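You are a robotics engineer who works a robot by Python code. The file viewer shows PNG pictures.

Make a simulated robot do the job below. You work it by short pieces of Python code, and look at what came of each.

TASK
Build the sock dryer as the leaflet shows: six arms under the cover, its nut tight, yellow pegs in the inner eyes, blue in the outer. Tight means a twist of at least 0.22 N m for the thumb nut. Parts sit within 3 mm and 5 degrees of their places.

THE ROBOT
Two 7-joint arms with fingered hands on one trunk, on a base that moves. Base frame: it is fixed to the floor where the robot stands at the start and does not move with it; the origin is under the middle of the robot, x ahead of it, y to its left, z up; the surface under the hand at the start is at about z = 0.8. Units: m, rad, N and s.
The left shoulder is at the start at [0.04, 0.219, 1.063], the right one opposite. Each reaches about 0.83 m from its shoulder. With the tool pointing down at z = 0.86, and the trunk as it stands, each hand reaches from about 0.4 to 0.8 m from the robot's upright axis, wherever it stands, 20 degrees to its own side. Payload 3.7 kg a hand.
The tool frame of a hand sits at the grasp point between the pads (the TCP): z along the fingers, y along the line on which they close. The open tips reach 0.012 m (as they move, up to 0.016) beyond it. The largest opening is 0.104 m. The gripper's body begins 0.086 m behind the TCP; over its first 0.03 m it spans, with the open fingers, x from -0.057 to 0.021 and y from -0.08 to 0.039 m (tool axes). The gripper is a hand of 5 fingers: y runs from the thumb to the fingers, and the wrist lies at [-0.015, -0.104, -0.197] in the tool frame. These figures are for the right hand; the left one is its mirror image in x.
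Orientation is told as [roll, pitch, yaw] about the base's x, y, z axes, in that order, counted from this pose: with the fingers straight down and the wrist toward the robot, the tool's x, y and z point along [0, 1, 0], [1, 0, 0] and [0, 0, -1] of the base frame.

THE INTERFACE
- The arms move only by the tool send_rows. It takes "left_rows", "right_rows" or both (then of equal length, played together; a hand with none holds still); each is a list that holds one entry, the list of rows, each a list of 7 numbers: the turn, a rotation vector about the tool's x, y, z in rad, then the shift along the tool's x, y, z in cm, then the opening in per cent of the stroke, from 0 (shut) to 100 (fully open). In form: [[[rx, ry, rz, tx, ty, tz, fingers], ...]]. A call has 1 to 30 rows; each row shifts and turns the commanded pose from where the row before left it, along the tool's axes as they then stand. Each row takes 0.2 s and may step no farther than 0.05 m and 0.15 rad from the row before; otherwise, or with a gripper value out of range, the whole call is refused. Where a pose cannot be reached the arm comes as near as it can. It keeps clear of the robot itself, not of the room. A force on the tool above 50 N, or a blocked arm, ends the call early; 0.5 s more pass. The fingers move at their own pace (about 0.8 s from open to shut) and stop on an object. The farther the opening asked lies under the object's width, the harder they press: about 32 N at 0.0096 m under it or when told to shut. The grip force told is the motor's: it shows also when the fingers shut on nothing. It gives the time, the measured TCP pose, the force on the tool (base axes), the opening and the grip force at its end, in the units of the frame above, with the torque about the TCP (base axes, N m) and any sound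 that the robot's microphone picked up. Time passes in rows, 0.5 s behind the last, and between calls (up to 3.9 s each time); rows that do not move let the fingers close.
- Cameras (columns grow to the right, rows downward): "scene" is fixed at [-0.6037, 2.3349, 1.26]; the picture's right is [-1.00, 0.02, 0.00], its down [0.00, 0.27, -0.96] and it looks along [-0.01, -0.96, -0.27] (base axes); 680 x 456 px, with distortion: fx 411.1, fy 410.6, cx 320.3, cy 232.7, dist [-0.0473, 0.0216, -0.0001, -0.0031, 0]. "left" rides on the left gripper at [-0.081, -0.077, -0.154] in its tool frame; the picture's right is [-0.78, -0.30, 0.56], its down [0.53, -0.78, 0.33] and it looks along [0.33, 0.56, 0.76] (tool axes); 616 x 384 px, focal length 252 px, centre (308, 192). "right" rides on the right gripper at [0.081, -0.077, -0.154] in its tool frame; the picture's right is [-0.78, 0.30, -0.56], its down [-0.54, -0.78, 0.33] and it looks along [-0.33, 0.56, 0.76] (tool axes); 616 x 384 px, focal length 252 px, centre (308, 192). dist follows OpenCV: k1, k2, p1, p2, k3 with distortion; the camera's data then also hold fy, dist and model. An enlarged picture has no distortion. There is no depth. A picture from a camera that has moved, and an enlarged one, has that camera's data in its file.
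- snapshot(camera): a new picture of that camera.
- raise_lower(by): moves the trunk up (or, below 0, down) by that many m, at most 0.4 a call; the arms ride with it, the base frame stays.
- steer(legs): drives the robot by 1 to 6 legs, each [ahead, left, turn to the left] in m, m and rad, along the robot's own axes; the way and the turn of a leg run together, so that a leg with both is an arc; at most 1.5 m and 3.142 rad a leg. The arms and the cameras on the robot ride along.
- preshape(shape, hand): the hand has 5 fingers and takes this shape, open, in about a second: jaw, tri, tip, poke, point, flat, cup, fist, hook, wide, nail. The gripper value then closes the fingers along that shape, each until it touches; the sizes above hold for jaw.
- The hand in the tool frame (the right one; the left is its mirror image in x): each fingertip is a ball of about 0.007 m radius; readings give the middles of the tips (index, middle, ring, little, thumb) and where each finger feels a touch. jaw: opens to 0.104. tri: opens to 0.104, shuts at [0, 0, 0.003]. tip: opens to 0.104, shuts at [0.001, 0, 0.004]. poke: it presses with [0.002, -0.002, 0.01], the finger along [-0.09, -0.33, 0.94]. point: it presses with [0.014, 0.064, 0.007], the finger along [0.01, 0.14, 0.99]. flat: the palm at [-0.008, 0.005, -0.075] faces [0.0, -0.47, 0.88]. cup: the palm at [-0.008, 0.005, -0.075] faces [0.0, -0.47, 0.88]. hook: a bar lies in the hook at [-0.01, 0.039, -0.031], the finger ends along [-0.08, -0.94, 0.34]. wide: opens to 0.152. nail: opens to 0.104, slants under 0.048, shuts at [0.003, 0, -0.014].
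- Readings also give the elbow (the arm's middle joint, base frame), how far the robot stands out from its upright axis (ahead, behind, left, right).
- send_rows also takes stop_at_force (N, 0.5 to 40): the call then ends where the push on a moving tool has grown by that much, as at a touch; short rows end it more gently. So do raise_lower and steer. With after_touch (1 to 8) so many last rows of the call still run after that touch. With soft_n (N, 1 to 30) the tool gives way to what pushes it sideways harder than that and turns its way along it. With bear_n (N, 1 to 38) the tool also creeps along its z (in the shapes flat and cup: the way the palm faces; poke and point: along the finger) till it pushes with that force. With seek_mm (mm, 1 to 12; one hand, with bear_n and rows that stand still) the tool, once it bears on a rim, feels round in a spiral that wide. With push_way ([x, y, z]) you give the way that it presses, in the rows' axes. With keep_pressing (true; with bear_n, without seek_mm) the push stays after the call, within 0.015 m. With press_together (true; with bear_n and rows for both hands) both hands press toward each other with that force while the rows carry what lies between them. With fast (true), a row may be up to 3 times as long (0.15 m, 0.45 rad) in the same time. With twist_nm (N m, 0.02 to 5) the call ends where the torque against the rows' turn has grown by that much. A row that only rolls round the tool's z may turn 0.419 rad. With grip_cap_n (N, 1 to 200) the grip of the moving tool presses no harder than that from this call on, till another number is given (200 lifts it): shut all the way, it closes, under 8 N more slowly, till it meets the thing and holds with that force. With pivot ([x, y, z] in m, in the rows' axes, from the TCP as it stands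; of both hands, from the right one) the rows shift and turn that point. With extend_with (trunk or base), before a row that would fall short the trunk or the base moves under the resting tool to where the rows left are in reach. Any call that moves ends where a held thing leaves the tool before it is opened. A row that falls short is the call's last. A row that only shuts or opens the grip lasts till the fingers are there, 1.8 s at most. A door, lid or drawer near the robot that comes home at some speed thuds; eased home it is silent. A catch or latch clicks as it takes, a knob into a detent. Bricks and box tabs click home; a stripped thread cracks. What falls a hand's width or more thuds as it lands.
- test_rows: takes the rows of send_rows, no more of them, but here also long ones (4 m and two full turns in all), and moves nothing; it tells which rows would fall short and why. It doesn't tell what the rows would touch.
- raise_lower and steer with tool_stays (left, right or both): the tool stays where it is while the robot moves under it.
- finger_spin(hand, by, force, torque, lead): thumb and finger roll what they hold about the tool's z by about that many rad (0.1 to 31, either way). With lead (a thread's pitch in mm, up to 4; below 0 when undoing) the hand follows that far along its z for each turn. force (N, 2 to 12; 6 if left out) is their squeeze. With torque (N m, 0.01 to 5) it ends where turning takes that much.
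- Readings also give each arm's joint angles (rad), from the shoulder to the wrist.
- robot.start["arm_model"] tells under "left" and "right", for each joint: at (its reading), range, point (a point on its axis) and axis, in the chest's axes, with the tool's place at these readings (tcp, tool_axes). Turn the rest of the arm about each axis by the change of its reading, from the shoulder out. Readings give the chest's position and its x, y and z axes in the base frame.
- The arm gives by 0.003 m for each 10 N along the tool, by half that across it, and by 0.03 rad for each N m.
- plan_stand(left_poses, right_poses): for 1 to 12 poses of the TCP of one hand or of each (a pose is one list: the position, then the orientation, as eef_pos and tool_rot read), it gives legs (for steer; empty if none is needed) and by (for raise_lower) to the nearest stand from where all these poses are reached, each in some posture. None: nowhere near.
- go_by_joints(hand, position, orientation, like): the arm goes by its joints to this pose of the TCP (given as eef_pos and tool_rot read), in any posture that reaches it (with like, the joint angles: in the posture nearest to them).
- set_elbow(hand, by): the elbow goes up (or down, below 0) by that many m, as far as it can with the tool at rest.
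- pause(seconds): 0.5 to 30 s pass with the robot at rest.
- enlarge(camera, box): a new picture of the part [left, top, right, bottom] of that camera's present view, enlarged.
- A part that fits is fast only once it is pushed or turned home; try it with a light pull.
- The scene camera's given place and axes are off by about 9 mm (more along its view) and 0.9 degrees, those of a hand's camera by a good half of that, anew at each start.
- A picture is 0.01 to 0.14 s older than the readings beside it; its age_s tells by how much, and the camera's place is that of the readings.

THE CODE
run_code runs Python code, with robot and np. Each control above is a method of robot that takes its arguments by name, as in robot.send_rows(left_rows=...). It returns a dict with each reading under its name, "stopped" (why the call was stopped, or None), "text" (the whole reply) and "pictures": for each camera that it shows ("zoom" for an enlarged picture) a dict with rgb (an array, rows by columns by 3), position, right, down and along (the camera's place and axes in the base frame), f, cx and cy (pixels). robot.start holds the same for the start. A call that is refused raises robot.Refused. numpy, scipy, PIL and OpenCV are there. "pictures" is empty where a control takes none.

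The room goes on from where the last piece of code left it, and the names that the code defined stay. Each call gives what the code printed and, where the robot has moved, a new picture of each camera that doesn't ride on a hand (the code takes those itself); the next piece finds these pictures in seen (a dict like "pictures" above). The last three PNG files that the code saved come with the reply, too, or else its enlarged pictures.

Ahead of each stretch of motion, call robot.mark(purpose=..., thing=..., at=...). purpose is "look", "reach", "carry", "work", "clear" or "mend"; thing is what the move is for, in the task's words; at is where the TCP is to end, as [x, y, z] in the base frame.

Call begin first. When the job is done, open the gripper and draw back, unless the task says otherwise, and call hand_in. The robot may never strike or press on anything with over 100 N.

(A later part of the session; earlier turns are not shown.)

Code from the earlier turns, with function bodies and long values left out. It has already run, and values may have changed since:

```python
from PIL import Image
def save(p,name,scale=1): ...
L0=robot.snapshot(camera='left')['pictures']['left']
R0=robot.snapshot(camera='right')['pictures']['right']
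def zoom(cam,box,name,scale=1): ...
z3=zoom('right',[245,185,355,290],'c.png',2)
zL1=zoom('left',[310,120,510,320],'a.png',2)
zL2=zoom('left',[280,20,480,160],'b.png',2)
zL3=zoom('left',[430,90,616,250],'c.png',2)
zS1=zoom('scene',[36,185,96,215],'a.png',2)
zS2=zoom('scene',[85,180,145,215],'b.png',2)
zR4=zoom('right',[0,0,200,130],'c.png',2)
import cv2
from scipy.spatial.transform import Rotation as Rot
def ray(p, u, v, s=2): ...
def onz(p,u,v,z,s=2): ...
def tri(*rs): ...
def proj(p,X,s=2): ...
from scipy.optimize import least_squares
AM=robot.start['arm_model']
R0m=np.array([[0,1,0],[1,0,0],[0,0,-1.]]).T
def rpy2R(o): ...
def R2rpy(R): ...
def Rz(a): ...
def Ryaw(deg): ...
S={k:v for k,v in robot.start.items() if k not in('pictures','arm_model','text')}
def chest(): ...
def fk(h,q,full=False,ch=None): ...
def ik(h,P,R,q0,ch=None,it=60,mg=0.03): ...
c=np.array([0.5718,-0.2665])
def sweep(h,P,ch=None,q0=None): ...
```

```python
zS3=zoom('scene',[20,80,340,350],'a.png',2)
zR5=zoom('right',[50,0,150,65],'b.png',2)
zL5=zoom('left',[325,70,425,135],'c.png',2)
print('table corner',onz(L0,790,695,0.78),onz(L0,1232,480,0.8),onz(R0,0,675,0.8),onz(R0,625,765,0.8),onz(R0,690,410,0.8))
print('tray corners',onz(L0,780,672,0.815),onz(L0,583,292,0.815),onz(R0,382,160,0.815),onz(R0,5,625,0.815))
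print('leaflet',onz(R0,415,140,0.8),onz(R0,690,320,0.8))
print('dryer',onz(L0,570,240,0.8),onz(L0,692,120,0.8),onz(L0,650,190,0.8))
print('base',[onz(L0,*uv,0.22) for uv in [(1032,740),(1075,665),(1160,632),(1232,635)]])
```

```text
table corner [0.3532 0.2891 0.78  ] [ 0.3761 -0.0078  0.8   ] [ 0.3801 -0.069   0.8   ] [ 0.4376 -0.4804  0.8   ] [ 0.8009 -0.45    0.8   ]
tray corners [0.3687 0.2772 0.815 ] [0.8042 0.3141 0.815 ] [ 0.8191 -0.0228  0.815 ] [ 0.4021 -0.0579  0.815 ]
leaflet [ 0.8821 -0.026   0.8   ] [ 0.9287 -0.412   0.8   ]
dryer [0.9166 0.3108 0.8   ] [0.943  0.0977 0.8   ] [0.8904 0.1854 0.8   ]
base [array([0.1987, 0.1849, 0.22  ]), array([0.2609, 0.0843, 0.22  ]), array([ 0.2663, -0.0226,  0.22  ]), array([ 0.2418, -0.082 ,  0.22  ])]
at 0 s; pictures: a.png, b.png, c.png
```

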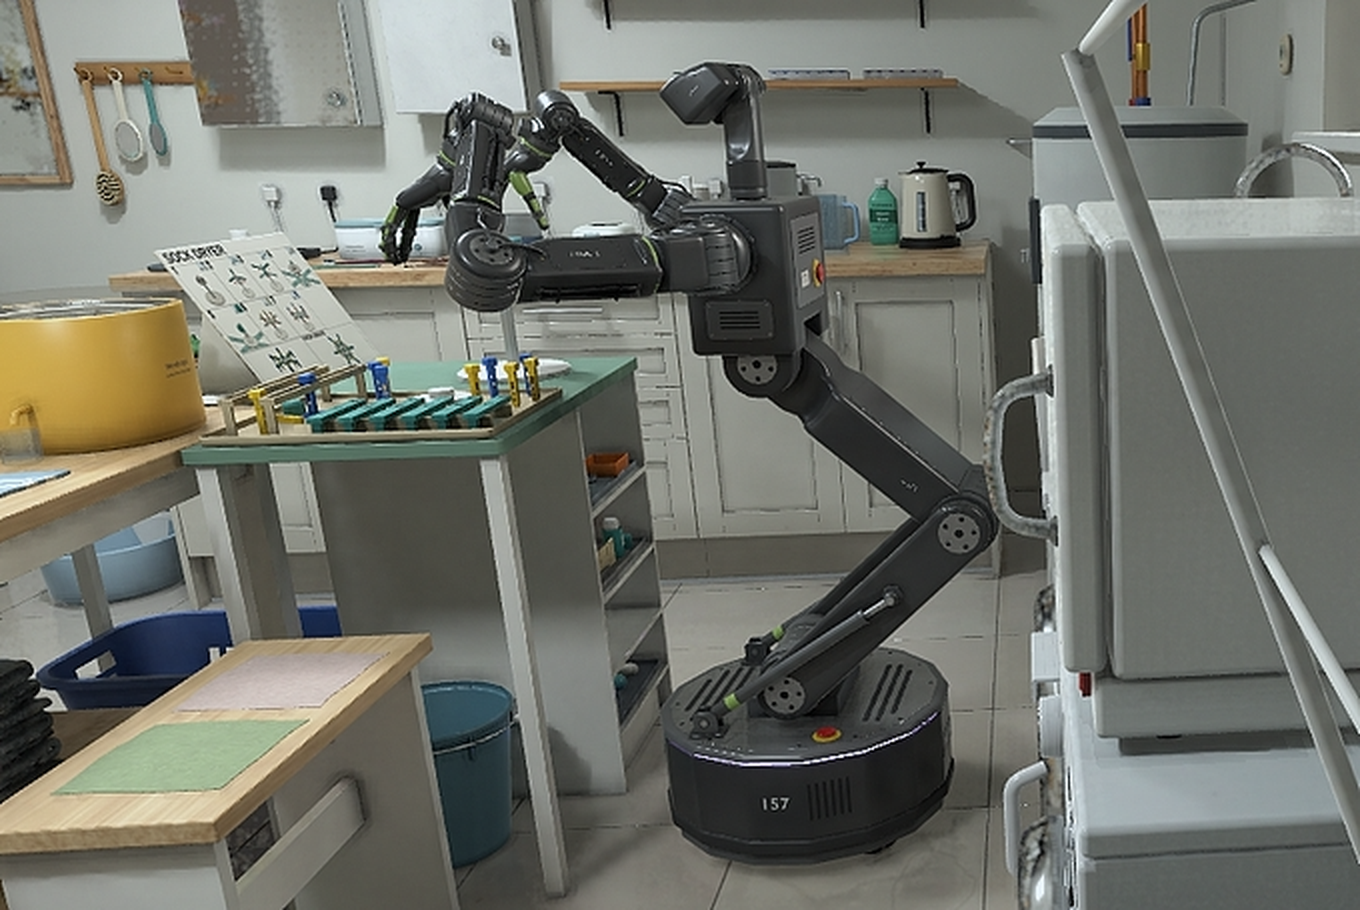

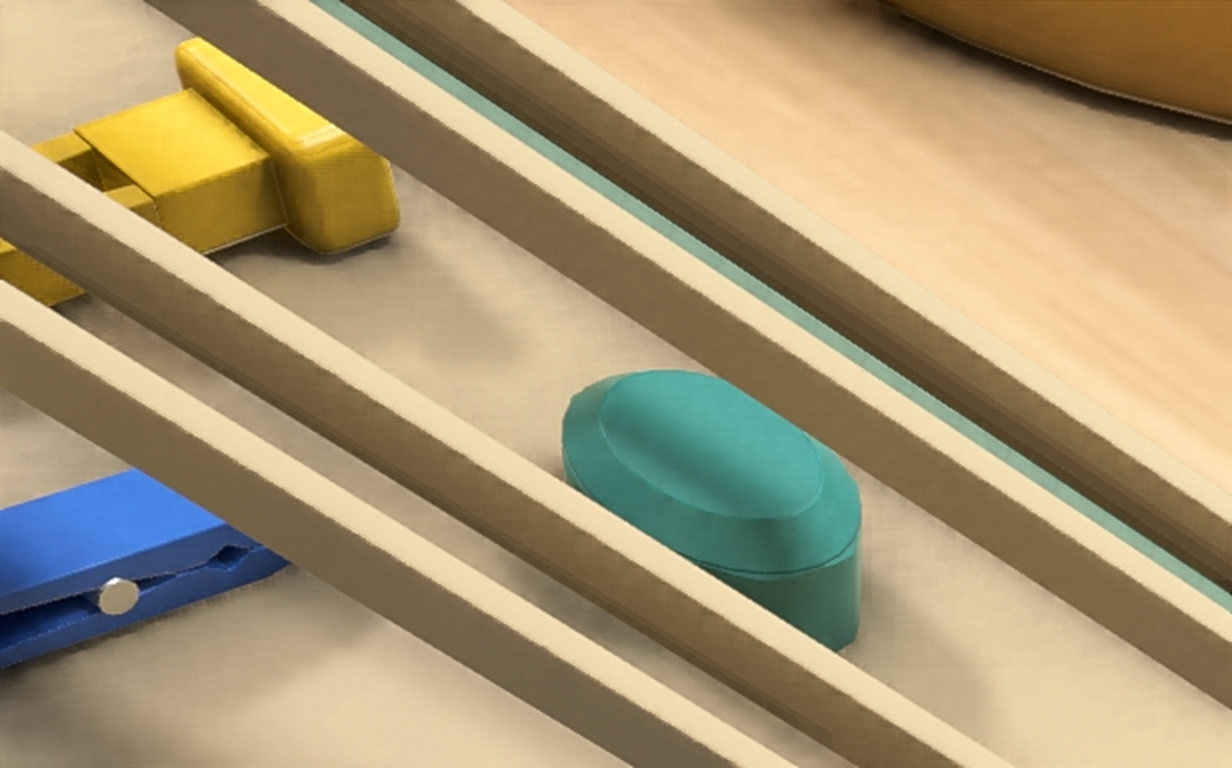

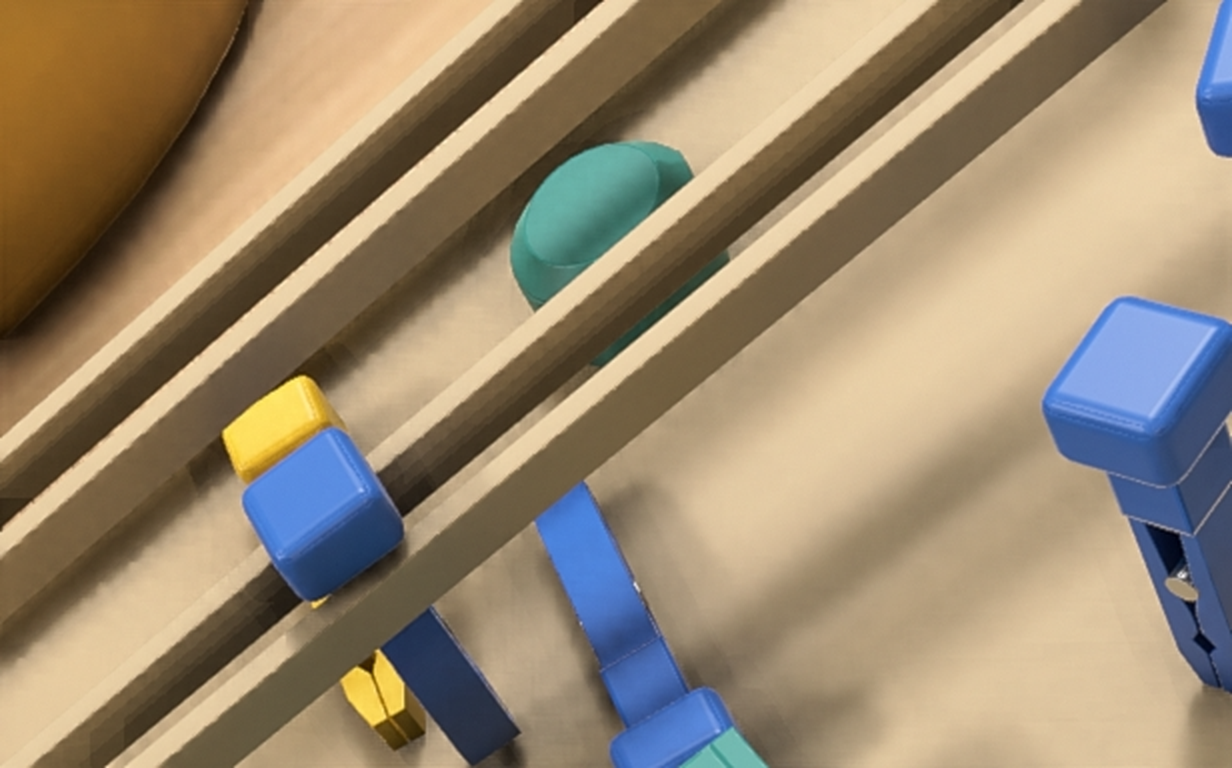

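```python
x,e=tri(ray(zR5,712,440),ray(zL5,592,203));print('nut top',x,e)
zt=x[2]
def circ(P):
    P=np.array(P)[:,:2];A=np.c_[2*P,np.ones(len(P))];s=np.linalg.lstsq(A,(P**2).sum(1),rcond=None)[0]
    r=np.sqrt(s[2]+s[0]**2+s[1]**2);return s[:2],r,np.linalg.norm(P-s[:2],axis=1)-r
print(circ([onz(zR5,*uv,zt) for uv in[(600,415),(625,377),(680,371),(740,387),(800,430),(823,475),(800,512),(745,519),(680,503),(620,460)]]))
for dz in(0.004,0.006):print(circ([onz(zR5,*uv,zt-dz) for uv in[(563,430),(575,395),(860,515),(850,550),(800,572),(740,570),(570,460)]]))
print('rack bars at .877 right',[onz(zR5,*uv,0.877) for uv in[(0,318),(0,281),(0,168),(0,130),(200,0),(262,0),(410,0),(470,0)]])
print('rack bars at .877 right',[onz(zR5,*uv,0.877) for uv in[(735,768),(803,768),(940,768),(1010,768),(1232,625),(1232,592),(1232,505),(1232,470)]])
print('blue rack',tri(ray(zL5,308,492),ray(zS1,718,250)), onz(zL5,308,492,0.886))
print('yellow lying head',onz(zR5,300,150,0.825),onz(zR5,190,45,0.825),onz(zR5,330,252,0.806),onz(zR5,398,228,0.806),'tip',onz(zL5,400,745,0.806),onz(zR4,212,180,0.806))
print('blue lying head',onz(zR4,90,290,0.825),onz(zR4,170,345,0.825),onz(zR4,185,393,0.806),onz(zR4,225,378,0.806),'pin',onz(zR4,341,297,0.813))
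print('yellow far',onz(zL2,188,673,0.886),onz(zL2,290,765,0.806))
print('rack far ends',onz(zL2,128,638,0.877),onz(zL2,185,745,0.877))
for n,uv in dict(Y1=(607,398),Y2=(828,590),Y3=(1128,527),B1=(905,220)).items(): print(n,onz(zL3,*uv,0.886))
print(onz(R0,10,398,0.886),onz(L0,1232,310,0.886))
for uv in[(497,352),(578,184),(741,195),(840,370),(765,525),(601,530)]:
    print(onz(z3,*uv,1.0))
print('cover',circ([onz(zL3,*uv,0.812) for uv in[(397,245),(450,135),(600,91),(720,122),(765,200),(720,300),(560,363),(440,328)]]), circ([onz(zL3,*uv,0.827) for uv in[(490,213),(520,165),(580,147),(630,165),(645,195),(620,240),(560,262),(510,248)]]))
```

```text
nut top [0.7675 0.093  0.8386] [0.0003 0.0003]
(array([0.7672, 0.0927]), np.float64(0.011741121086420298), array([-0.0001,  0.0001, -0.    ,  0.    , -0.0001,  0.0001,  0.0001, -0.0002,  0.0001,  0.    ]))
(array([0.7669, 0.0922]), np.float64(0.015943886308936988), array([-0.0001,  0.0002, -0.0003,  0.0003,  0.0001, -0.0001, -0.0001]))
(array([0.7685, 0.0934]), np.float64(0.016022693834559884), array([-0.0001,  0.0002, -0.0003,  0.0003,  0.0001, -0.0001, -0.0001]))
rack bars at .877 right [array([0.6937, 0.1133, 0.877 ]), array([0.6978, 0.1165, 0.877 ]), array([0.7103, 0.1262, 0.877 ]), array([0.7145, 0.1295, 0.877 ]), array([0.7463, 0.1334, 0.877 ]), array([0.7518, 0.131 , 0.877 ]), array([0.7654, 0.1249, 0.877 ]), array([0.7712, 0.1223, 0.877 ])]
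rack bars at .877 right [array([0.699 , 0.0402, 0.877 ]), array([0.7046, 0.0363, 0.877 ]), array([0.7161, 0.0281, 0.877 ]), array([0.7223, 0.0237, 0.877 ]), array([0.7626, 0.022 , 0.877 ]), array([0.7672, 0.025 , 0.877 ]), array([0.7796, 0.0331, 0.877 ]), array([0.7847, 0.0364, 0.877 ])]
blue rack (array([0.7085, 0.1563, 0.8917]), array([0.0061, 0.0061])) [0.7059 0.1546 0.886 ]
yellow lying head [0.7782 0.1539 0.825 ] [0.7818 0.17   0.825 ] [0.7817 0.1553 0.806 ] [0.7921 0.1543 0.806 ] tip [0.7227 0.1686 0.806 ] [0.7244 0.1676 0.806 ]
blue lying head [0.6695 0.1443 0.825 ] [0.6683 0.1274 0.825 ] [0.6695 0.13   0.806 ] [0.6787 0.1287 0.806 ] pin [0.7119 0.1273 0.813 ]
yellow far [0.717  0.2602 0.886 ] [0.7224 0.2641 0.806 ]
rack far ends [0.7618 0.2805 0.877 ] [0.6983 0.2752 0.877 ]
Y1 [0.4851 0.0611 0.886 ]
Y2 [0.4236 0.0552 0.886 ]
Y3 [0.4104 0.0089 0.886 ]
B1 [ 0.4879 -0.0087  0.886 ]
[ 0.4921 -0.0079  0.886 ] [ 0.4383 -0.0316  0.886 ]
[ 0.5589 -0.2461  1.    ]
[ 0.5908 -0.2482  1.    ]
[ 0.6063 -0.2765  1.    ]
[ 0.588 -0.305  1.   ]
[ 0.5569 -0.2994  1.    ]
[ 0.5428 -0.2723  1.    ]
cover (array([0.5691, 0.0185]), np.float64(0.049298832180897686), array([-0.0011,  0.0022, -0.0013, -0.0004,  0.0001,  0.0007,  0.0004, -0.0007])) (array([0.5669, 0.0194]), np.float64(0.020016139623460407), array([ 0.    ,  0.0002,  0.0001, -0.0003,  0.    ,  0.0002,  0.0002, -0.0003]))
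at 0 s; pictures: none, as the robot has not moved
```

```python
def chp(bx,by,th,z): return np.array([bx,by,z]),Rz(np.radians(th))
def sweep2(h,P,ch,y0):
    q,e=ik(h,np.array(P),Ryaw(y0),S[h+'_joint angles'],ch,it=150); out=[]
    if e>2e-3: out.append('x0')
    for sg in(-1,1):
        qq=q.copy();last=None
        for y in range(y0,y0+sg*261,sg*10):
            qq,e=ik(h,np.array(P),Ryaw(y),qq,ch,it=30,mg=0.06)
            if e>2e-3:
                if last is not None:break
            else:last=y
        out.append(last)
    return out
pts=dict(a1=(0.41,0.2,0.832),a6=(0.64,0.215,0.832),hub=(0.574,-0.275,1.03),far=(0.74,-0.285,1.09),fr=(0.65,-0.425,1.09),nr=(0.405,-0.265,1.09),y3=(0.41,0.01,0.88),yf=(0.717,0.26,0.88),yl=(0.785,0.16,0.816))
for b in[(0.09,-0.15,-30,1.12),(0.09,-0.15,-45,1.12),(0.09,-0.15,-45,1.2),(0.09,-0.22,-30,1.15),(0.09,-0.2,-45,1.06)]:
    ch=chp(*b);print(b,{k:sweep2('left',P,ch,-60) for k,P in pts.items()})
```

```text
(0.09, -0.15, -30, 1.12) {'a1': [-240, -40], 'a6': [-180, 140], 'hub': [-210, 100], 'far': [-100, 60], 'fr': [-110, 30], 'nr': [-270, 90], 'y3': ['x0', -240, None], 'yf': [-90, 160], 'yl': [-80, 120]}
(0.09, -0.15, -45, 1.12) {'a1': ['x0', -210, 0], 'a6': [-180, 50], 'hub': [-240, 80], 'far': [-130, 70], 'fr': [-140, 50], 'nr': [-280, 80], 'y3': ['x0', -190, None], 'yf': [-100, 170], 'yl': [-90, 140]}
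(0.09, -0.15, -45, 1.2) {'a1': ['x0', -260, 40], 'a6': [-160, 30], 'hub': [-260, 70], 'far': [-140, 90], 'fr': [-150, 70], 'nr': ['x0', -300, 70], 'y3': ['x0', -220, None], 'yf': [-80, 140], 'yl': ['x0', -320, 130]}
(0.09, -0.22, -30, 1.15) {'a1': [-190, -30], 'a6': [-150, 40], 'hub': [-240, 90], 'far': [-120, 80], 'fr': [-130, 60], 'nr': ['x0', -280, 90], 'y3': ['x0', -230, None], 'yf': [-60, 140], 'yl': [-60, -60]}
(0.09, -0.2, -45, 1.06) {'a1': ['x0', -180, 200], 'a6': [-160, 190], 'hub': [-200, 90], 'far': [-130, 60], 'fr': [-140, 50], 'nr': [-210, 70], 'y3': ['x0', -190, None], 'yf': [-70, 160], 'yl': [-80, 140]}
at 0 s; pictures: none, as the robot has not moved
```

```python
def rodv(a,th):
    a=np.asarray(a,float);a=a/np.linalg.norm(a);th=np.atleast_1d(th)
    K=np.array([[0,-a[2],a[1]],[a[2],0,-a[0]],[-a[1],a[0],0]])
    return np.eye(3)+np.sin(th)[:,None,None]*K+(1-np.cos(th))[:,None,None]*(K@K)
def ang1(a,p,q):
    p=p-(p@a)[...,None]*a;q=q-(q@a)[...,None]*a
    return np.arctan2(np.cross(p,q)@a,(p*q).sum(-1))
def dec3(a1,a2,a3,R):
    # R=R1 R2 R3 ; returns two branches (N,3)
    v=R@a3
    A=a1@a3-(a1@a2)*(a2@a3);B=a1@np.cross(a2,a3);C=v@a1-(a1@a2)*(a2@a3)
    ph=np.arctan2(B,A);ac=np.arccos(np.clip(C/np.hypot(A,B),-1,1));out=[]
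    for t2 in(ph+ac,ph-ac):
        R2=rodv(a2,t2);t1=ang1(a1,R2@a3,v);R1=rodv(a1,t1)
        R3=np.swapaxes(R1@R2,1,2)@R
        p=np.cross(a3,[0.3,0.5,0.81]);t3=ang1(a3,np.broadcast_to(p,v.shape),R3@p)
        out.append(np.stack([t1,t2,t3],1))
    return out
AMd={}
for h in AM:
    if h not in('left','right'):continue
    m=AM[h];ax=np.array(m['axis']);ax/=np.linalg.norm(ax,axis=1)[:,None];pt=np.array(m['point']);TR=np.array(m['tool_axes']).T
    U,_,Vt=np.linalg.svd(TR);TR=U@Vt
    th=np.linspace(m['range'][3][0],m['range'][3][1],400)-m['at'][3]
    W=rodv(ax[3],th)@(pt[5]-pt[3])+pt[3]-pt[1];dd=np.linalg.norm(W,axis=1);i0=dd.argmax()
    AMd[h]=dict(ax=ax,pt=pt,TR=TR,w=TR.T@(pt[5]-np.array(m['tcp'])),th=th[i0:][::-1],dd=dd[i0:][::-1],at=np.array(m['at']),rg=np.array(m['range']))
    print(h,AMd[h]['w'],dd.min(),dd.max())
def ikall(h,P,R,ch=None,n=72,mg=0.05,coll=True):
    d=AMd[h];cp,cR=ch if ch is not None else chest();ax=d['ax'];pt=d['pt']
    p=cR.T@(np.array(P)-cp);r=cR.T@R;W=p+r@d['w'];v=W-pt[1];L=np.linalg.norm(v)
    if L>d['dd'][-1]-0.004 or L<d['dd'][0]:return np.zeros((0,7)),np.zeros((0,3)),np.zeros(0)
    t4=np.interp(L,d['dd'],d['th']);R4=rodv(ax[3],t4)[0];w0=R4@(pt[5]-pt[3])+pt[3]-pt[1]
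    c=np.cross(w0,v);Ra=rodv(c,np.arctan2(np.linalg.norm(c),w0@v))[0]
    Rs=rodv(v,np.linspace(0,2*np.pi,n,endpoint=False))@Ra
    E=Rs@(pt[3]-pt[1])+pt[1]
    Rw=np.swapaxes(Rs@R4,1,2)@(r@d['TR'].T)
    Q=np.concatenate([np.c_[s,np.full(n,t4),w] for s in dec3(*ax[:3],Rs) for w in dec3(*ax[4:],Rw)])+d['at'];E=np.tile(E,(4,1))
    mid=d['rg'].mean(1);Q=(Q-mid+np.pi)%(2*np.pi)-np.pi+mid
    M=np.minimum(Q-d['rg'][:,0],d['rg'][:,1]-Q).min(1);ok=M>mg
    Eb=E@cR.T+cp
    if coll:
        for t in(0,0.5,1):
            X=E*(1-t)+W*t
            ok&=~((X[:,0]<0.17)&(np.abs(X[:,1])<0.21)&(X[:,2]<0.17))&~((X[:,0]<0.22)&(np.abs(X[:,1])<0.15))
        ok&=(Eb[:,2]>0.98)|(Eb[:,0]<0.28)
    return Q[ok],Eb[ok],M[ok]
Q,E,M=ikall('left',S['left_eef_pos'],rpy2R(S['left_tool_rot']),mg=-0.02);print(len(Q),Q[0],fk('left',Q[0]))
def ymap(h,P,ch,ys=range(-180,180,15)):
    s=''
    for y in ys:
        Q,E,M=ikall(h,P,Ryaw(y),ch,n=36,mg=0.02)
        s+='.' if len(Q)==0 else str(min(9,int(M.max()*10)))
    return s
for b in[(0.09,-0.15,-30,1.12),(0.09,-0.15,-45,1.12),(0.09,-0.15,-45,1.22),(0.09,-0.15,-30,1.22),(0.09,-0.22,-30,1.15),(0.09,-0.2,-60,1.2),(0.09,-0.1,-15,1.15)]:
    ch=chp(*b);print(b,'  yaw -180..165 step 15')
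    for k,P in pts.items():
        s=ymap('left',P,ch);print('  %4s'%k,s[:6],s[6:12],s[12:18],s[18:])
```

```text
left [ 0.0151 -0.1045 -0.1973] 0.22770329111445753 0.6114060733939618
right [-0.0149 -0.1044 -0.1973] 0.22777804254727588 0.6113283686954821
54 [-1.1038  2.163   1.7436  2.0103 -1.648   1.6344 -2.1197] (array([0.4407, 0.2173, 1.0712]), array([[-0.   ,  1.   , -0.002],
       [ 1.   , -0.   , -0.002],
       [-0.002, -0.002, -1.   ]]))
(0.09, -0.15, -30, 1.12)   yaw -180..165 step 15
    a1 445555 443210 ...... ..0123
    a6 433236 777665 554456 654554
   hub 234678 765555 543322 100.01
   far ...... 678876 5532.. ......
    fr .....4 677665 431... ......
    nr 566543 222222 333322 211223
    y3 221110 ...... ...... ..0111
    yf ...... .58877 777876 56653.
    yl ...... .47999 999765 564...
(0.09, -0.15, -45, 1.12)   yaw -180..165 step 15
    a1 345555 554321 1..... ..0123
    a6 554556 556666 544445 667765
   hub 335666 543323 322121 000012
   far ....35 677765 432211 ......
    fr ...367 888765 43210. ......
    nr 554321 1000.. .22222 112234
    y3 00000. ...... ...... .....0
    yf ...... 366577 887788 888653
    yl ...... .68776 777877 7764..
(0.09, -0.15, -45, 1.22)   yaw -180..165 step 15
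    a1 566666 666543 221000 112334
    a6 444367 887766 666556 787655
   hub 456765 432222 232222 222223
   far ...356 899876 543221 2.....
    fr ..3578 898866 443210 ......
    nr 443210 ...... .12333 333355
    y3 122111 00.... ...... ..0011
    yf ...... .57766 777877 88765.
    yl ...... ..6899 988797 775...
(0.09, -0.15, -30, 1.22)   yaw -180..165 step 15
    a1 566666 655432 110000 112345
    a6 433456 878887 766656 544554
   hub 356788 655444 544332 211122
   far .....6 799887 65432. ......
    fr .....6 777766 532... ......
    nr 665432 100001 234333 333345
    y3 333221 10.... ...... 011223
    yf ...... .47988 888976 6675..
    yl ...... ..4799 999986 64....
(0.09, -0.22, -30, 1.15)   yaw -180..165 step 15
    a1 655556 665543 210000 012345
    a6 321124 687766 766667 766665
   hub 245677 544333 333222 111112
   far .....5 688876 644310 ......
    fr ...357 788876 54321. ......
    nr 554321 10.... ..2323 222234
    y3 222221 10.... ...... ...012
    yf ...... ...787 778787 7775..
    yl ...... ...699 999986 66....
(0.09, -0.2, -60, 1.2)   yaw -180..165 step 15
    a1 7667.3 333323 332.12 223456
    a6 643..2 344345 686766 666777
   hub 566543 210... .01232 222334
   far 013467 787655 554332 342100
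    fr 134568 765554 322111 1200.0
    nr 110... ...... ....01 122222
    y3 122222 22100. ...... ....01
    yf ...... ...456 888787 76773.
    yl ...... ...577 776778 896...
(0.09, -0.1, -15, 1.15)   yaw -180..165 step 15
    a1 345554 43210. ...... 012223
    a6 222346 799987 666643 333233
   hub ..3456 777765 43210. ......
   far ...... ...443 2..... ......
    fr ...... ...... ...... ......
    nr 355676 554444 322100 0..012
    y3 444321 0..... ....01 233444
    yf ...... .68999 998755 3343..
    yl ...... ..4899 998765 4.....
at 0 s; pictures: none, as the robot has not moved
```

```python
import time, pickle
def upd(r):
    for k,v in r.items():
        if k not in('pictures','text','arm_model'): S[k]=v
    return r
def tp(h='left'): return np.array(S[h+'_eef_pos'],float),rpy2R(S[h+'_tool_rot'])
def mosaic(cam,box=(0,0,616,384),zf=3):
    W,H=(680,456) if cam=='scene' else (616,384)
    x0,y0,x1,y1=[int(round(b)) for b in box];x0=max(0,x0);y0=max(0,y0);x1=min(W,x1);y1=min(H,y1)
    f0,cx0,cy0=(411.1,320.3,232.7) if cam=='scene' else (252.5,308.,192.)
    tw,th=W/zf,H/zf;nx=int(np.ceil((x1-x0)/(tw*0.93)));ny=int(np.ceil((y1-y0)/(th*0.93)))
    ow,oh=int((x1-x0)*zf),int((y1-y0)*zf);acc=np.zeros((oh,ow,3),np.float32);wt=np.zeros((oh,ow),np.float32)
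    f=f0*zf;cx=(cx0-x0)*zf;cy=(cy0-y0)*zf
    for j in range(ny):
        for i in range(nx):
            mx=x0+(i+.5)*(x1-x0)/nx;my=y0+(j+.5)*(y1-y0)/ny
            mx=np.clip(mx,tw/2,W-tw/2);my=np.clip(my,th/2,H-th/2)
            p=robot.enlarge(camera=cam,box=[int(mx-tw/2+.5),int(my-th/2+.5),int(mx+tw/2+.5),int(my+th/2+.5)])['pictures']['zoom']
            s=f/p['f'];A=np.array([[s,0,cx-s*p['cx']+0.5*s-0.5],[0,s,cy-s*p['cy']+0.5*s-0.5]])
            hh,ww=p['rgb'].shape[:2]
            w=np.minimum.outer(np.minimum(np.arange(hh),hh-1-np.arange(hh)),np.minimum(np.arange(ww),ww-1-np.arange(ww))).astype(np.float32).clip(0,30)**2+1e-3
            w=cv2.warpAffine(w,A,(ow,oh));acc+=cv2.warpAffine(p['rgb'].astype(np.float32),A,(ow,oh),flags=cv2.INTER_CUBIC,borderMode=cv2.BORDER_REPLICATE)*w[...,None];wt+=w
    o={k:np.array(p[k],float) for k in('position','right','down','along')}
    o.update(rgb=(acc/np.maximum(wt,1e-6)[...,None]).clip(0,255).astype(np.uint8),f=f,cx=cx,cy=cy,cam=cam)
    if cam!='scene':o['P'],o['R']=tp(cam)
    return o
V={}
t=time.time()
V['L0']=mosaic('left',(280,0,616,384),4);V['R0']=mosaic('right',(0,0,460,340),4)
print(time.time()-t)
save(V['L0'],'a.png',0.75)
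for k in V:
    v=V[k];print(v['R'].T@(v['position']-v['P']),v['R'].T@v['right'],v['R'].T@v['down'],v['R'].T@v['along'])
```

```text
22.42111897468567
[-0.0795 -0.0775 -0.1541] [-0.7766 -0.2957  0.5563] [ 0.5344 -0.7769  0.333 ] [0.3338 0.5558 0.7613]
[ 0.0814 -0.0767 -0.1537] [-0.7763  0.2981 -0.5556] [-0.5355 -0.7769  0.3313] [-0.3329  0.5546  0.7626]
at 0 s; pictures: a.png
```

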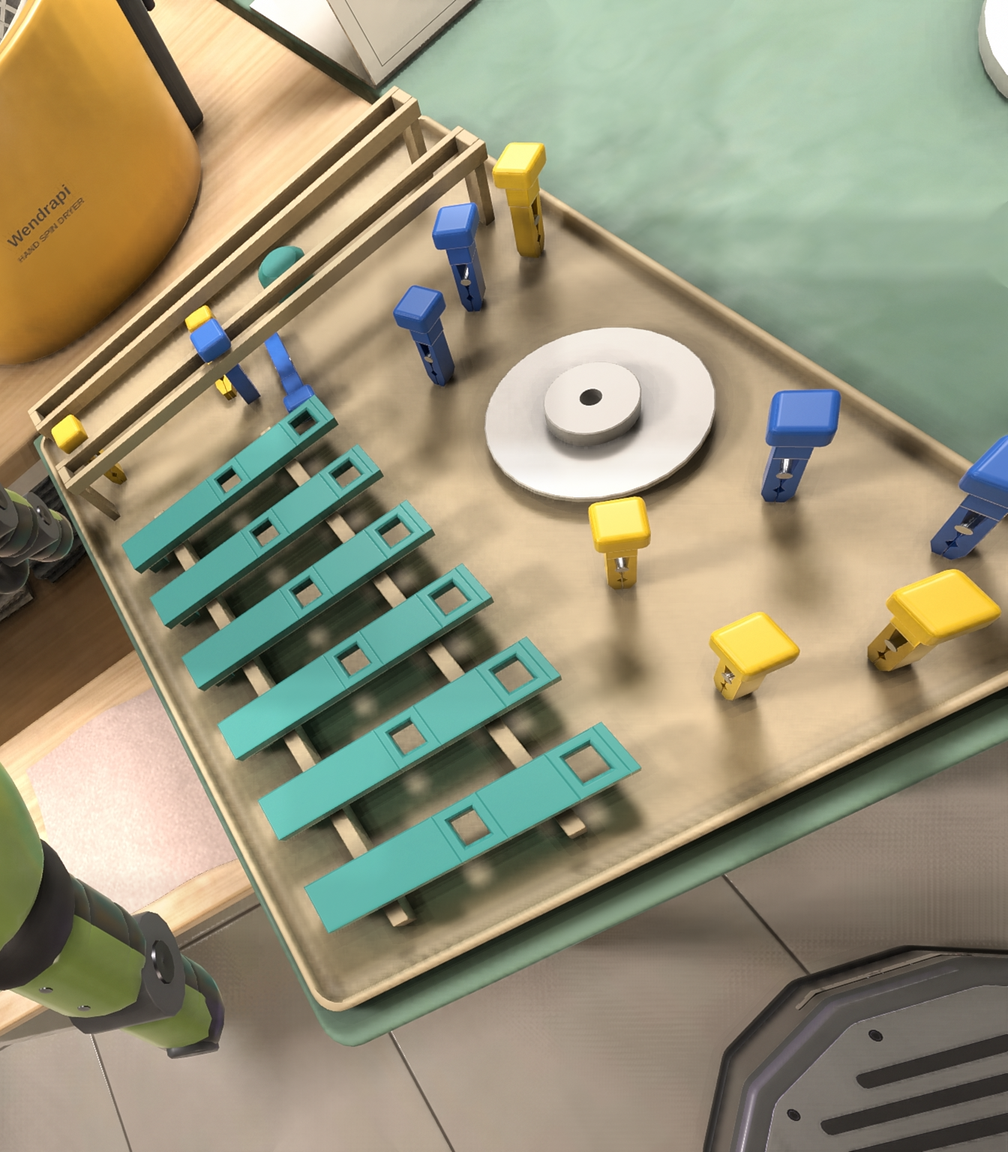

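```python
def brief(r,h='left'):
    upd(r);print('t',r.get('clock'),'stopped',r['stopped'],'|',h,r[h+'_eef_pos'],np.round(np.degrees(r[h+'_tool_rot']),1),'F',r[h+'_ft_force'],'T',r[h+'_torque'],'w',r[h+'_grip_width'],'gf',r[h+'_finger_force'])
    ex=[l for l in r['text'].split('\n') if not l.startswith(('left_','right_','clock','trunk travel','robot x','stands out','chest '))]
    if ex:print('   ',' / '.join(ex)[:700])
    return r
def mount(v):return v['R'].T@(v['position']-v['P']),v['R'].T@v['right'],v['R'].T@v['along']
robot.mark(purpose='reach',thing='first arm (take the stand between tray and hub)',at=[0.57,-0.18,1.22])
r=brief(robot.raise_lower(by=0.15))
V['L1']=mosaic('left',(280,0,616,320),4);V['R1']=mosaic('right',(0,0,400,320),4)
print(mount(V['L1']),mount(V['R1']))
th=np.radians(-30);Vm=np.array([[np.sin(th),-(1-np.cos(th))],[1-np.cos(th),np.sin(th)]])/th
al=np.linalg.solve(Vm,[0.08,-0.15]);print(al)
r=brief(robot.steer(legs=[[float(al[0]),float(al[1]),float(th)]]))
print(r['text'])
p=robot.snapshot(camera='left')['pictures']['left'];save(p,'l.png',2)
```

```text
t 2.5 stopped None | left [0.441, 0.219, 1.221] [-0.1  0.2  0. ] F [-0.3, -0.1, 0.0] T [-0.04, -0.02, 0.0] w 0.1036 gf 0.0
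(array([-0.0808, -0.0762, -0.1534]), array([-0.7753, -0.2966,  0.5576]), array([0.3348, 0.5557, 0.7611])) (array([ 0.0809, -0.0761, -0.1537]), array([-0.7768,  0.2978, -0.5548]), array([-0.3325,  0.5543,  0.7631]))
[ 0.1174 -0.1256]
t 4.9 stopped None | left [0.5694, -0.1821, 1.2216] [ -0.1   0.2 -30. ] F [0.3, -0.1, 0.7] T [0.03, -0.01, -0.01] w 0.1036 gf 0.1
clock: 4.9
left_eef_pos: [0.5694, -0.1821, 1.2216]
left_tool_rot: [-0.001, 0.003, -0.524]
left_ft_force: [0.3, -0.1, 0.7]
left_torque: [0.03, -0.01, -0.01]
left_grip_width: 0.1036
left_finger_force: 0.1
left_shape: jaw
left_fingertips: [[-0.0061, 0.0581, 0.0025], [0.0111, 0.0589, 0.0043], [0.0277, 0.0594, 0.0006], [0.0433, 0.0575, -0.0187], [-0.0001, -0.0594, 0.0015]]
left_joint angles: [1.539, 0.808, -0.742, 2.019, 1.265, -2.014, 0.949]
left_elbow: [0.534, 0.0944, 1.2197]
right_eef_pos: [0.4174, -0.6142, 1.237]
right_tool_rot: [0.0, 0.005, -0.523]
right_ft_force: [-0.2, 0.2, -0.3]
right_torque: [0.01, -0.01, 0.0]
right_grip_width: 0.1038
right_finger_force: 0.1
right_shape: jaw
right_fingertips: [[0.0056, 0.058, 0.0026], [-0.0106, 0.0593, 0.0037], [-0.0282, 0.0588, 0.0003], [-0.0433, 0.0571, -0.0185], [-0.0001, -0.059, 0.0017]]
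right_joint angles: [1.616, 0.731, -0.864, 1.672, -1.993, 1.866, -2.423]
right_elbow: [0.1159, -0.6564, 1.2364]
trunk travel left (down, up): [-0.451, 0.021]
robot x, y, heading: [0.0805, -0.1524, -0.519]
stands out: [0.602, 0.305, 0.517, 0.5]
chest position: [0.0811, -0.1513, 1.2121]
chest axes: [[0.8656, -0.5007, -0.003], [0.5007, 0.8656, 0.0004], [0.0024, -0.0018, 1.0]]
at 5 s; pictures: scene, l.png
```

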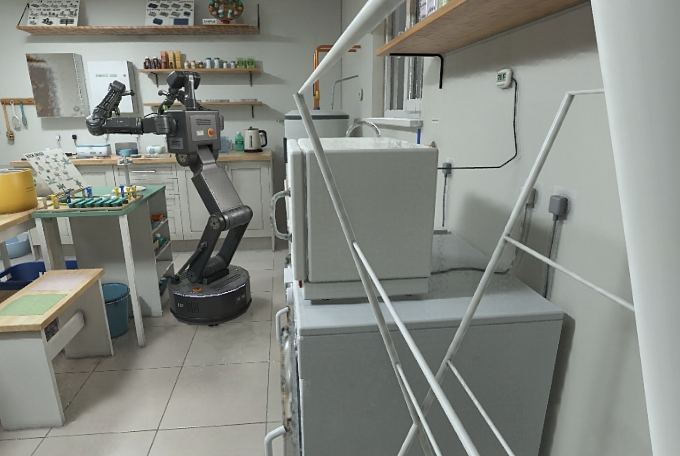

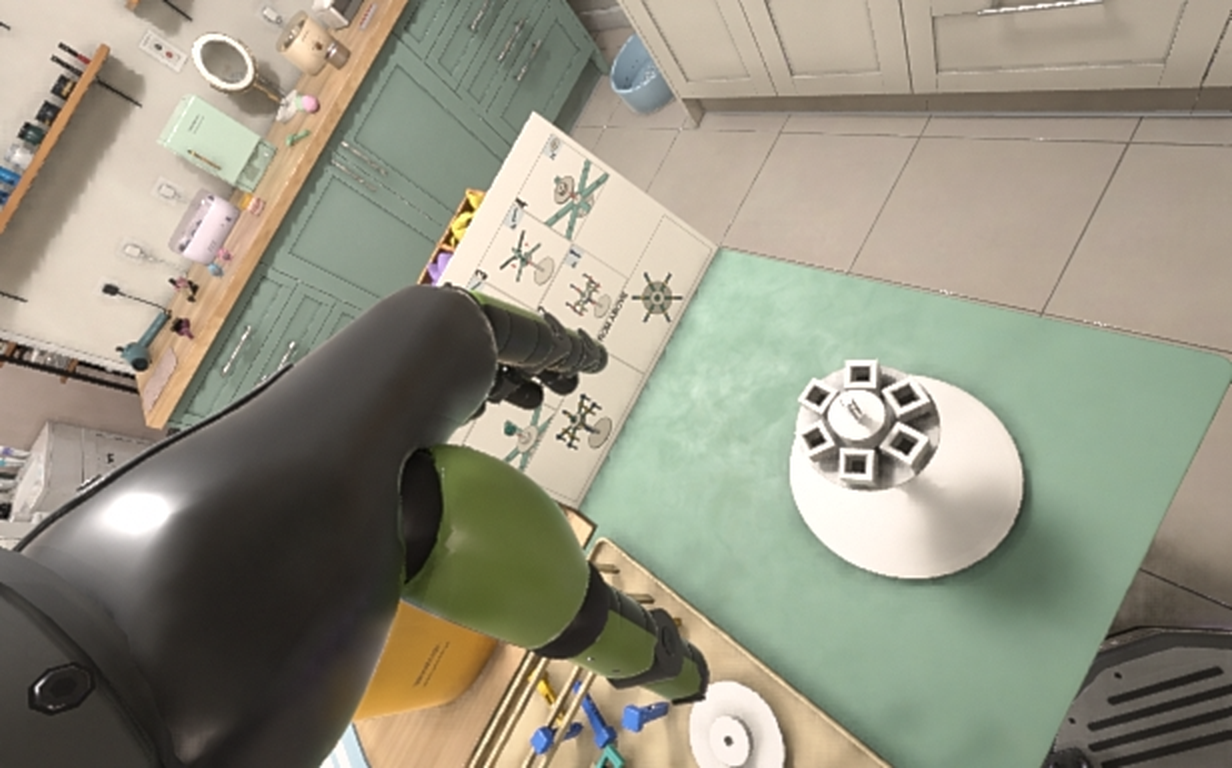

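```python
for k in['L0','L1','R0','R1']:print(k,V[k]['position'],V[k]['along'],V[k]['right'],V[k]['P'])
V['L2']=mosaic('left',(380,165,520,295),6);save(V['L2'],'a.png',1.4)
V['L2b']=mosaic('left',(220,260,420,384),5)
V['S2']=mosaic('scene',(100,140,165,200),6);save(V['S2'],'b.png',2.5)
p=robot.snapshot(camera='right')['pictures']['right'];save(p,'r.png',1)
```

```text
L0 [0.3635 0.138  1.2255] [ 0.5543  0.3323 -0.7631] [-0.2968 -0.7777 -0.5542] [0.4407 0.2172 1.0711]
L1 [0.3653 0.1385 1.3748] [ 0.5534  0.3333 -0.7634] [-0.2983 -0.7764 -0.5552] [0.441 0.219 1.221]
R0 [ 0.4487 -0.1508  1.2392] [ 0.5554 -0.3337 -0.7617] [ 0.2975 -0.7757  0.5567] [ 0.5256 -0.2324  1.0857]
R1 [ 0.4501 -0.1504  1.389 ] [ 0.5535 -0.3333 -0.7633] [ 0.2984 -0.7762  0.5553] [ 0.526  -0.2315  1.2353]
at 5 s; pictures: a.png, b.png, r.png
```

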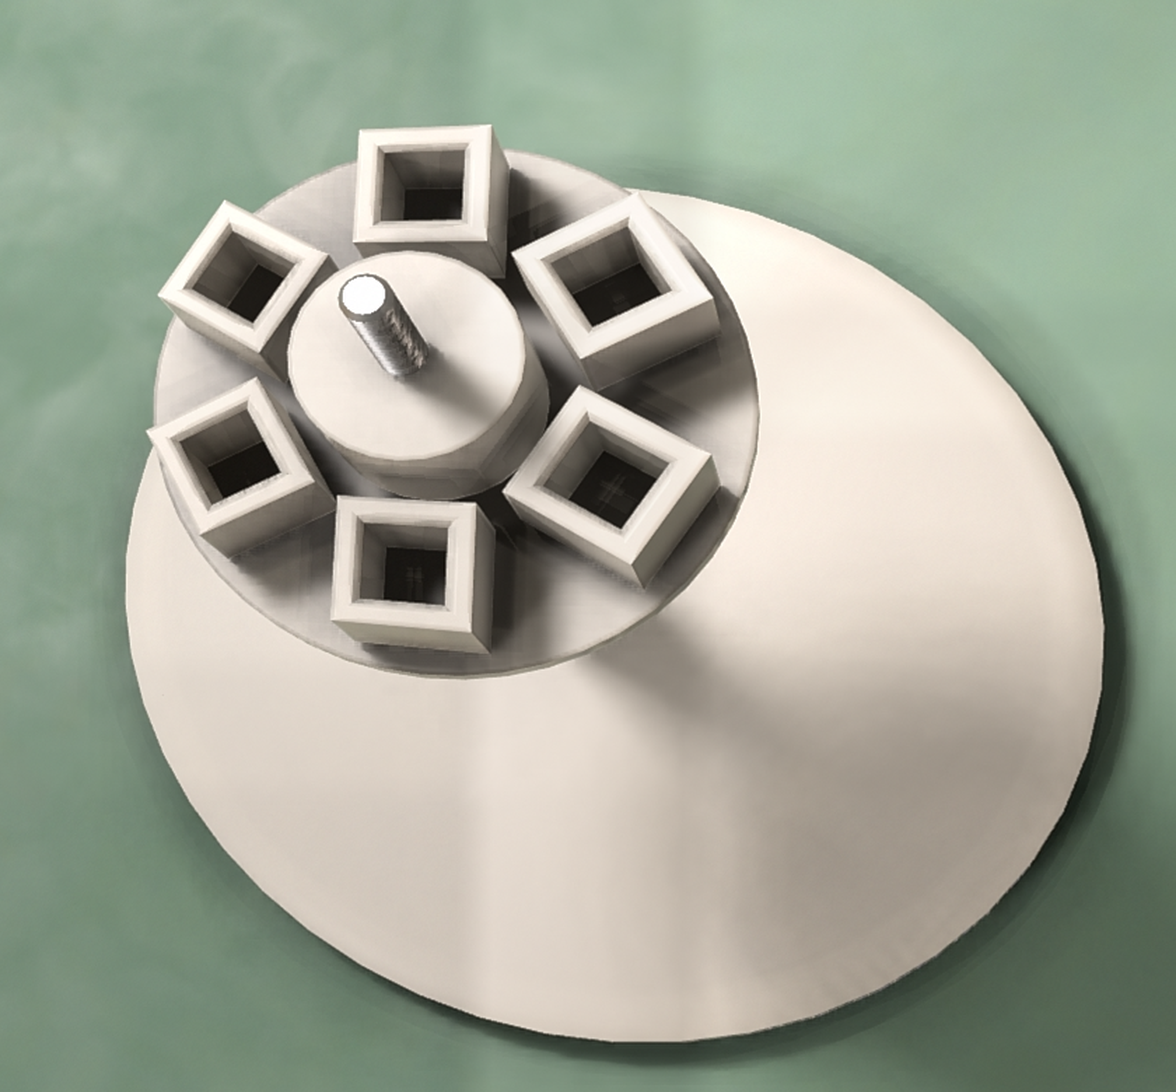

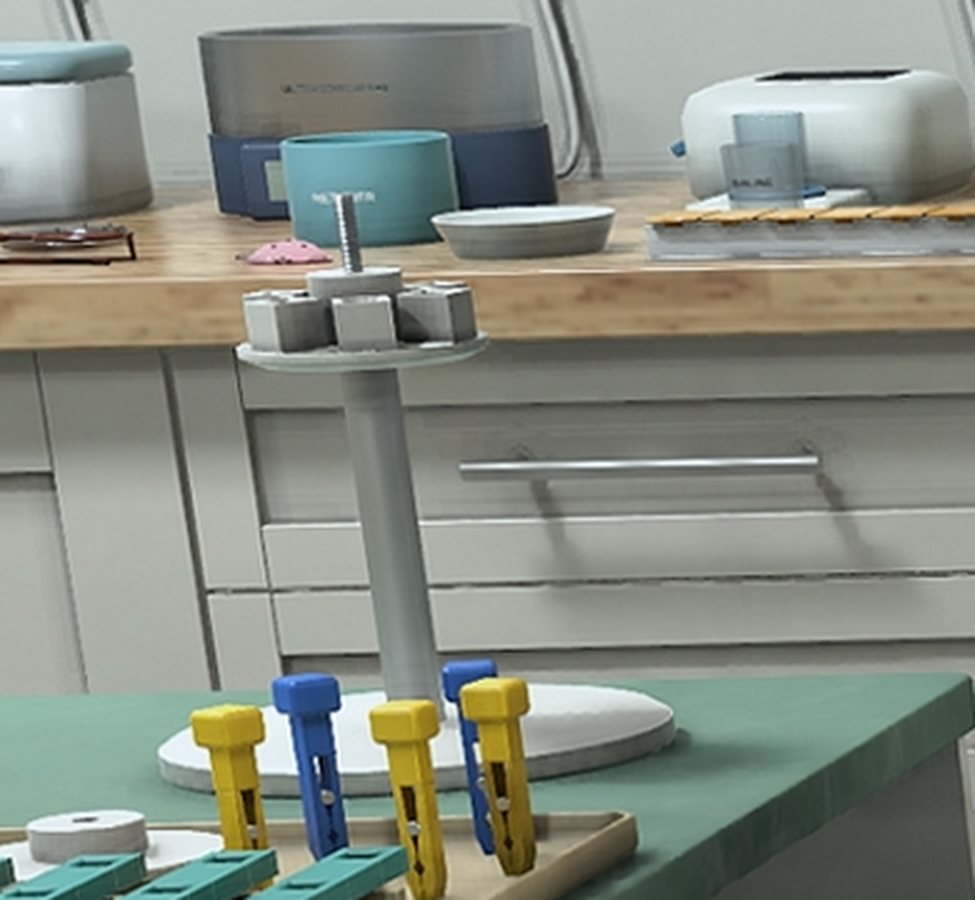

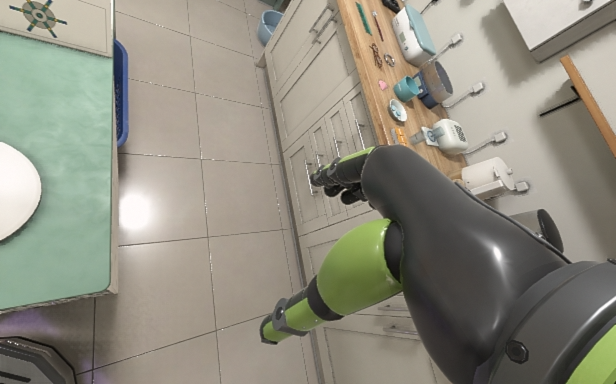

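```python
from scipy.ndimage import map_coordinates,gaussian_filter
CAL={'left':np.zeros(6),'right':np.zeros(6),'scene':np.zeros(6)}
def orth(R):
    U,_,Vt=np.linalg.svd(R);return U@Vt
def campose(v,cal=None):
    if 'Rg' not in v:v['Rg']=orth(np.array([v['right'],v['down'],v['along']],float).T)
    c=(cal or CAL)[v['cam']];Rg=v['Rg']
    return np.array(v['position'])+Rg@c[3:],Rg@Rot.from_rotvec(c[:3]).as_matrix()
def pj(v,X,cal=None):
    p,R=campose(v,cal);d=(np.atleast_2d(X)-p)@R
    return d[:,:2]/d[:,2:]*v['f']+[v['cx'],v['cy']]
def rayc(v,u,w,s=1):
    p,R=campose(v);d=R@np.array([(u/s-v['cx'])/v['f'],(w/s-v['cy'])/v['f'],1]);return p,d/np.linalg.norm(d)
def onzc(v,u,w,z,s=1):
    o,d=rayc(v,u,w,s);return o+d*(z-o[2])/d[2]
for p in(z3,zR4,zR5,R0):p['cam']='right'
for p in(zL1,zL2,zL3,zL5,L0):p['cam']='left'
for p in(zS1,zS2):p['cam']='scene'
def seg(a,b,n,m=0.12):
    a=np.array(a,float);b=np.array(b,float);t=np.linspace(m,1-m,n)[:,None]
    return a+(b-a)*t,np.tile((b-a)/np.linalg.norm(b-a),(n,1))
def cat(L):return np.concatenate([l[0] for l in L]),np.concatenate([l[1] for l in L])
def ring(c,r,n):
    a=np.arange(n)*2*np.pi/n
    return np.array(c)+r*np.c_[np.cos(a),np.sin(a),0*a],np.c_[-np.sin(a),np.cos(a),0*a]
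def measure(v,X,T,rad,mode=None,thr=4):
    # normal n points to the outside when the outline runs counter-clockwise seen from the camera
    u=pj(v,X);t=pj(v,X+T*1e-4)-u;t/=np.linalg.norm(t,axis=1)[:,None];n=np.c_[-t[:,1],t[:,0]]
    if 'sm' not in v:v['sm']=gaussian_filter(v['rgb'].astype(np.float32),(0.7,0.7,0))
    H,W=v['rgb'].shape[:2];s=np.arange(-rad-4,rad+4.01,0.5);a=np.arange(-2,3)*1.2
    G=u[:,None,None]+n[:,None,None]*s[None,:,None,None]+t[:,None,None]*a[None,None,:,None]-0.5
    I=np.stack([map_coordinates(v['sm'][...,c],[G[...,1],G[...,0]],order=1,mode='nearest').mean(2) for c in range(3)],-1)
    g=np.zeros(I.shape[:2]);g[:,1:-1]=np.linalg.norm(I[:,2:]-I[:,:-2],axis=2)
    sc=g.copy();k=7
    if mode is not None:
        F=mode(I);dF=np.zeros_like(g);dF[:,k:-k]=F[:,:-2*k]-F[:,2*k:];sc=np.sqrt(g)*np.clip(dF,0,None)*(dF>0.3)
    pk=np.zeros_like(g,bool);pk[:,1:-1]=(g[:,1:-1]>=g[:,:-2])&(g[:,1:-1]>g[:,2:])
    sc=sc*pk*(np.abs(s)<=rad)*np.exp(-0.5*(s/(rad*0.8))**2)
    i=sc.argmax(1).clip(1,len(s)-2);r=np.arange(len(X));den=g[r,i-1]-2*g[r,i]+g[r,i+1]
    off=s[i]+0.25*(g[r,i-1]-g[r,i+1])/np.where(np.abs(den)<1e-6,-1,den)
    p,R=campose(v)
    ok=(sc[r,i]>0)&(g[r,i]>thr)&(u[:,0]>6)&(u[:,0]<W-6)&(u[:,1]>6)&(u[:,1]<H-6)&((X-p)@R[:,2]>0.03)
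    return u+n*off[:,None],n,ok
def teal(I):return np.clip(((np.minimum(I[...,1],I[...,2]*1.08)-I[...,0])/(I[...,1]+15)-0.17)/0.2,0,1)*(I[...,2]<I[...,1]*1.25)
def boxsil(campos,P,R,lo,hi,step=0.006,m=0.0015):
    # silhouette edges of a box as (index-space) samples: returns unit-box coords and tangents
    c=R.T@(campos-P);lo=np.array(lo);hi=np.array(hi);U=[];T=[]
    for k in range(3):
        i,j=(k+1)%3,(k+2)%3
        for a in(0,1):
            for b in(0,1):
                fa=c[i]>hi[i] if a else c[i]<lo[i];fb=c[j]>hi[j] if b else c[j]<lo[j]
                if fa==fb:continue
                Lk=hi[k]-lo[k];n=max(2,int(Lk/step)) if Lk>0.03 else max(2,int(Lk/(step/2.5)))
                u=np.zeros((n,3));u[:,i]=a;u[:,j]=b;u[:,k]=np.linspace(m/Lk,1-m/Lk,n)
                x=lo+u[0]*(hi-lo);t=np.zeros(3);t[k]=1;out=np.zeros(3);out[i]=2*a-1;out[j]=2*b-1
                if np.cross(t,c-x)@out<0:t=-t
                U.append(u);T.append(np.tile(t,(n,1)))
    return np.concatenate(U),np.concatenate(T)
def hubcorn(p):
    cx,cy,z,ph,r,a=p[:6];out=[]
    for k in range(6):
        R=Rz(ph+k*np.pi/3);out.append([np.array([cx,cy,z])+R@np.array([r+sx*a,sy*a,0]) for sx,sy in((1,-1),(1,1),(-1,1),(-1,-1))])
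    return np.array(out)
def overlay(v,pts,name,scale=1,box=None,lines=None):
    im=v['rgb'].copy();o=np.zeros(2)
    if box is not None:
        box=[int(max(0,b)) for b in box];im=im[box[1]:box[3],box[0]:box[2]];o=np.array(box[:2])
    im=cv2.resize(im,None,fx=scale,fy=scale,interpolation=cv2.INTER_CUBIC)
    cols=[(255,0,0),(255,255,0),(255,0,255),(0,0,255)]
    for j,P in enumerate(pts):
        for u in (np.atleast_2d(P)-o)*scale-0.5:
            if np.abs(u).max()<1e4:cv2.circle(im,(int(u[0]*8),int(u[1]*8)),10,cols[j%4],-1,cv2.LINE_AA,3)
    for L in lines or []:
        cv2.polylines(im,[(((L-o)*scale-0.5)*8).clip(-1e5,1e5).astype(np.int32)],True,(255,0,0),1,cv2.LINE_AA,3)
    Image.fromarray(im).save(name)
cL=np.array([(360,129),(492,125),(490,241),(354,241),(638,194),(714,298),(580,361),(512,253),(581,386),(712,454),(633,569),(503,493),(338,495),(477,502),(473,628),(331,621),(253,379),(311,481),(201,537),(148,432),(226,202),(328,255),(260,352),(159,296)])/1.4
cR=np.array([(436,282),(555,288),(562,421),(441,419),(503,152),(593,102),(653,210),(565,264),(717,119),(805,186),(767,275),(676,215),(576,449),(678,514),(635,637),(524,570)])/2
st=tri(rayc(V['L2'],363,295,1.4),rayc(z3,831,304,2));print(st)
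def fithub(v,c,p0):
    C=hubcorn(p0).reshape(-1,3);u=pj(v,C);u+=c.mean(0)-u.mean(0) if len(c)==24 else 0
    return np.array([np.argmin(np.linalg.norm(u-x,axis=1)) for x in c])
p0=np.array([0.574,-0.2746,1.0,np.radians(-3.5),0.0317,0.011])
iL=fithub(V['L2'],cL,p0);iR=fithub(z3,cR,p0);print(iL,iR)
def res(p):
    C=hubcorn(p).reshape(-1,3);return np.r_[(pj(V['L2'],C[iL])-cL).ravel(),(pj(z3,C[iR])-cR).ravel()]
s=least_squares(res,p0);print(s.x,np.abs(s.fun).mean());hub0=s.x
```

```text
(array([ 0.5769, -0.2806,  1.0317]), array([0.0015, 0.0015]))
[21 20 23 22 17 16 19 18 14 13 12 15 11 10  9  8  7  6  5  4  0  3  2  1] [ 8 11 10  9  5  4  7  6  1  0  3  2 15 14 13 12]
[ 0.5756 -0.2806  0.9921 -0.0681  0.0339  0.0106] 3.0244313794045623
at 5 s; pictures: none, as the robot has not moved
```

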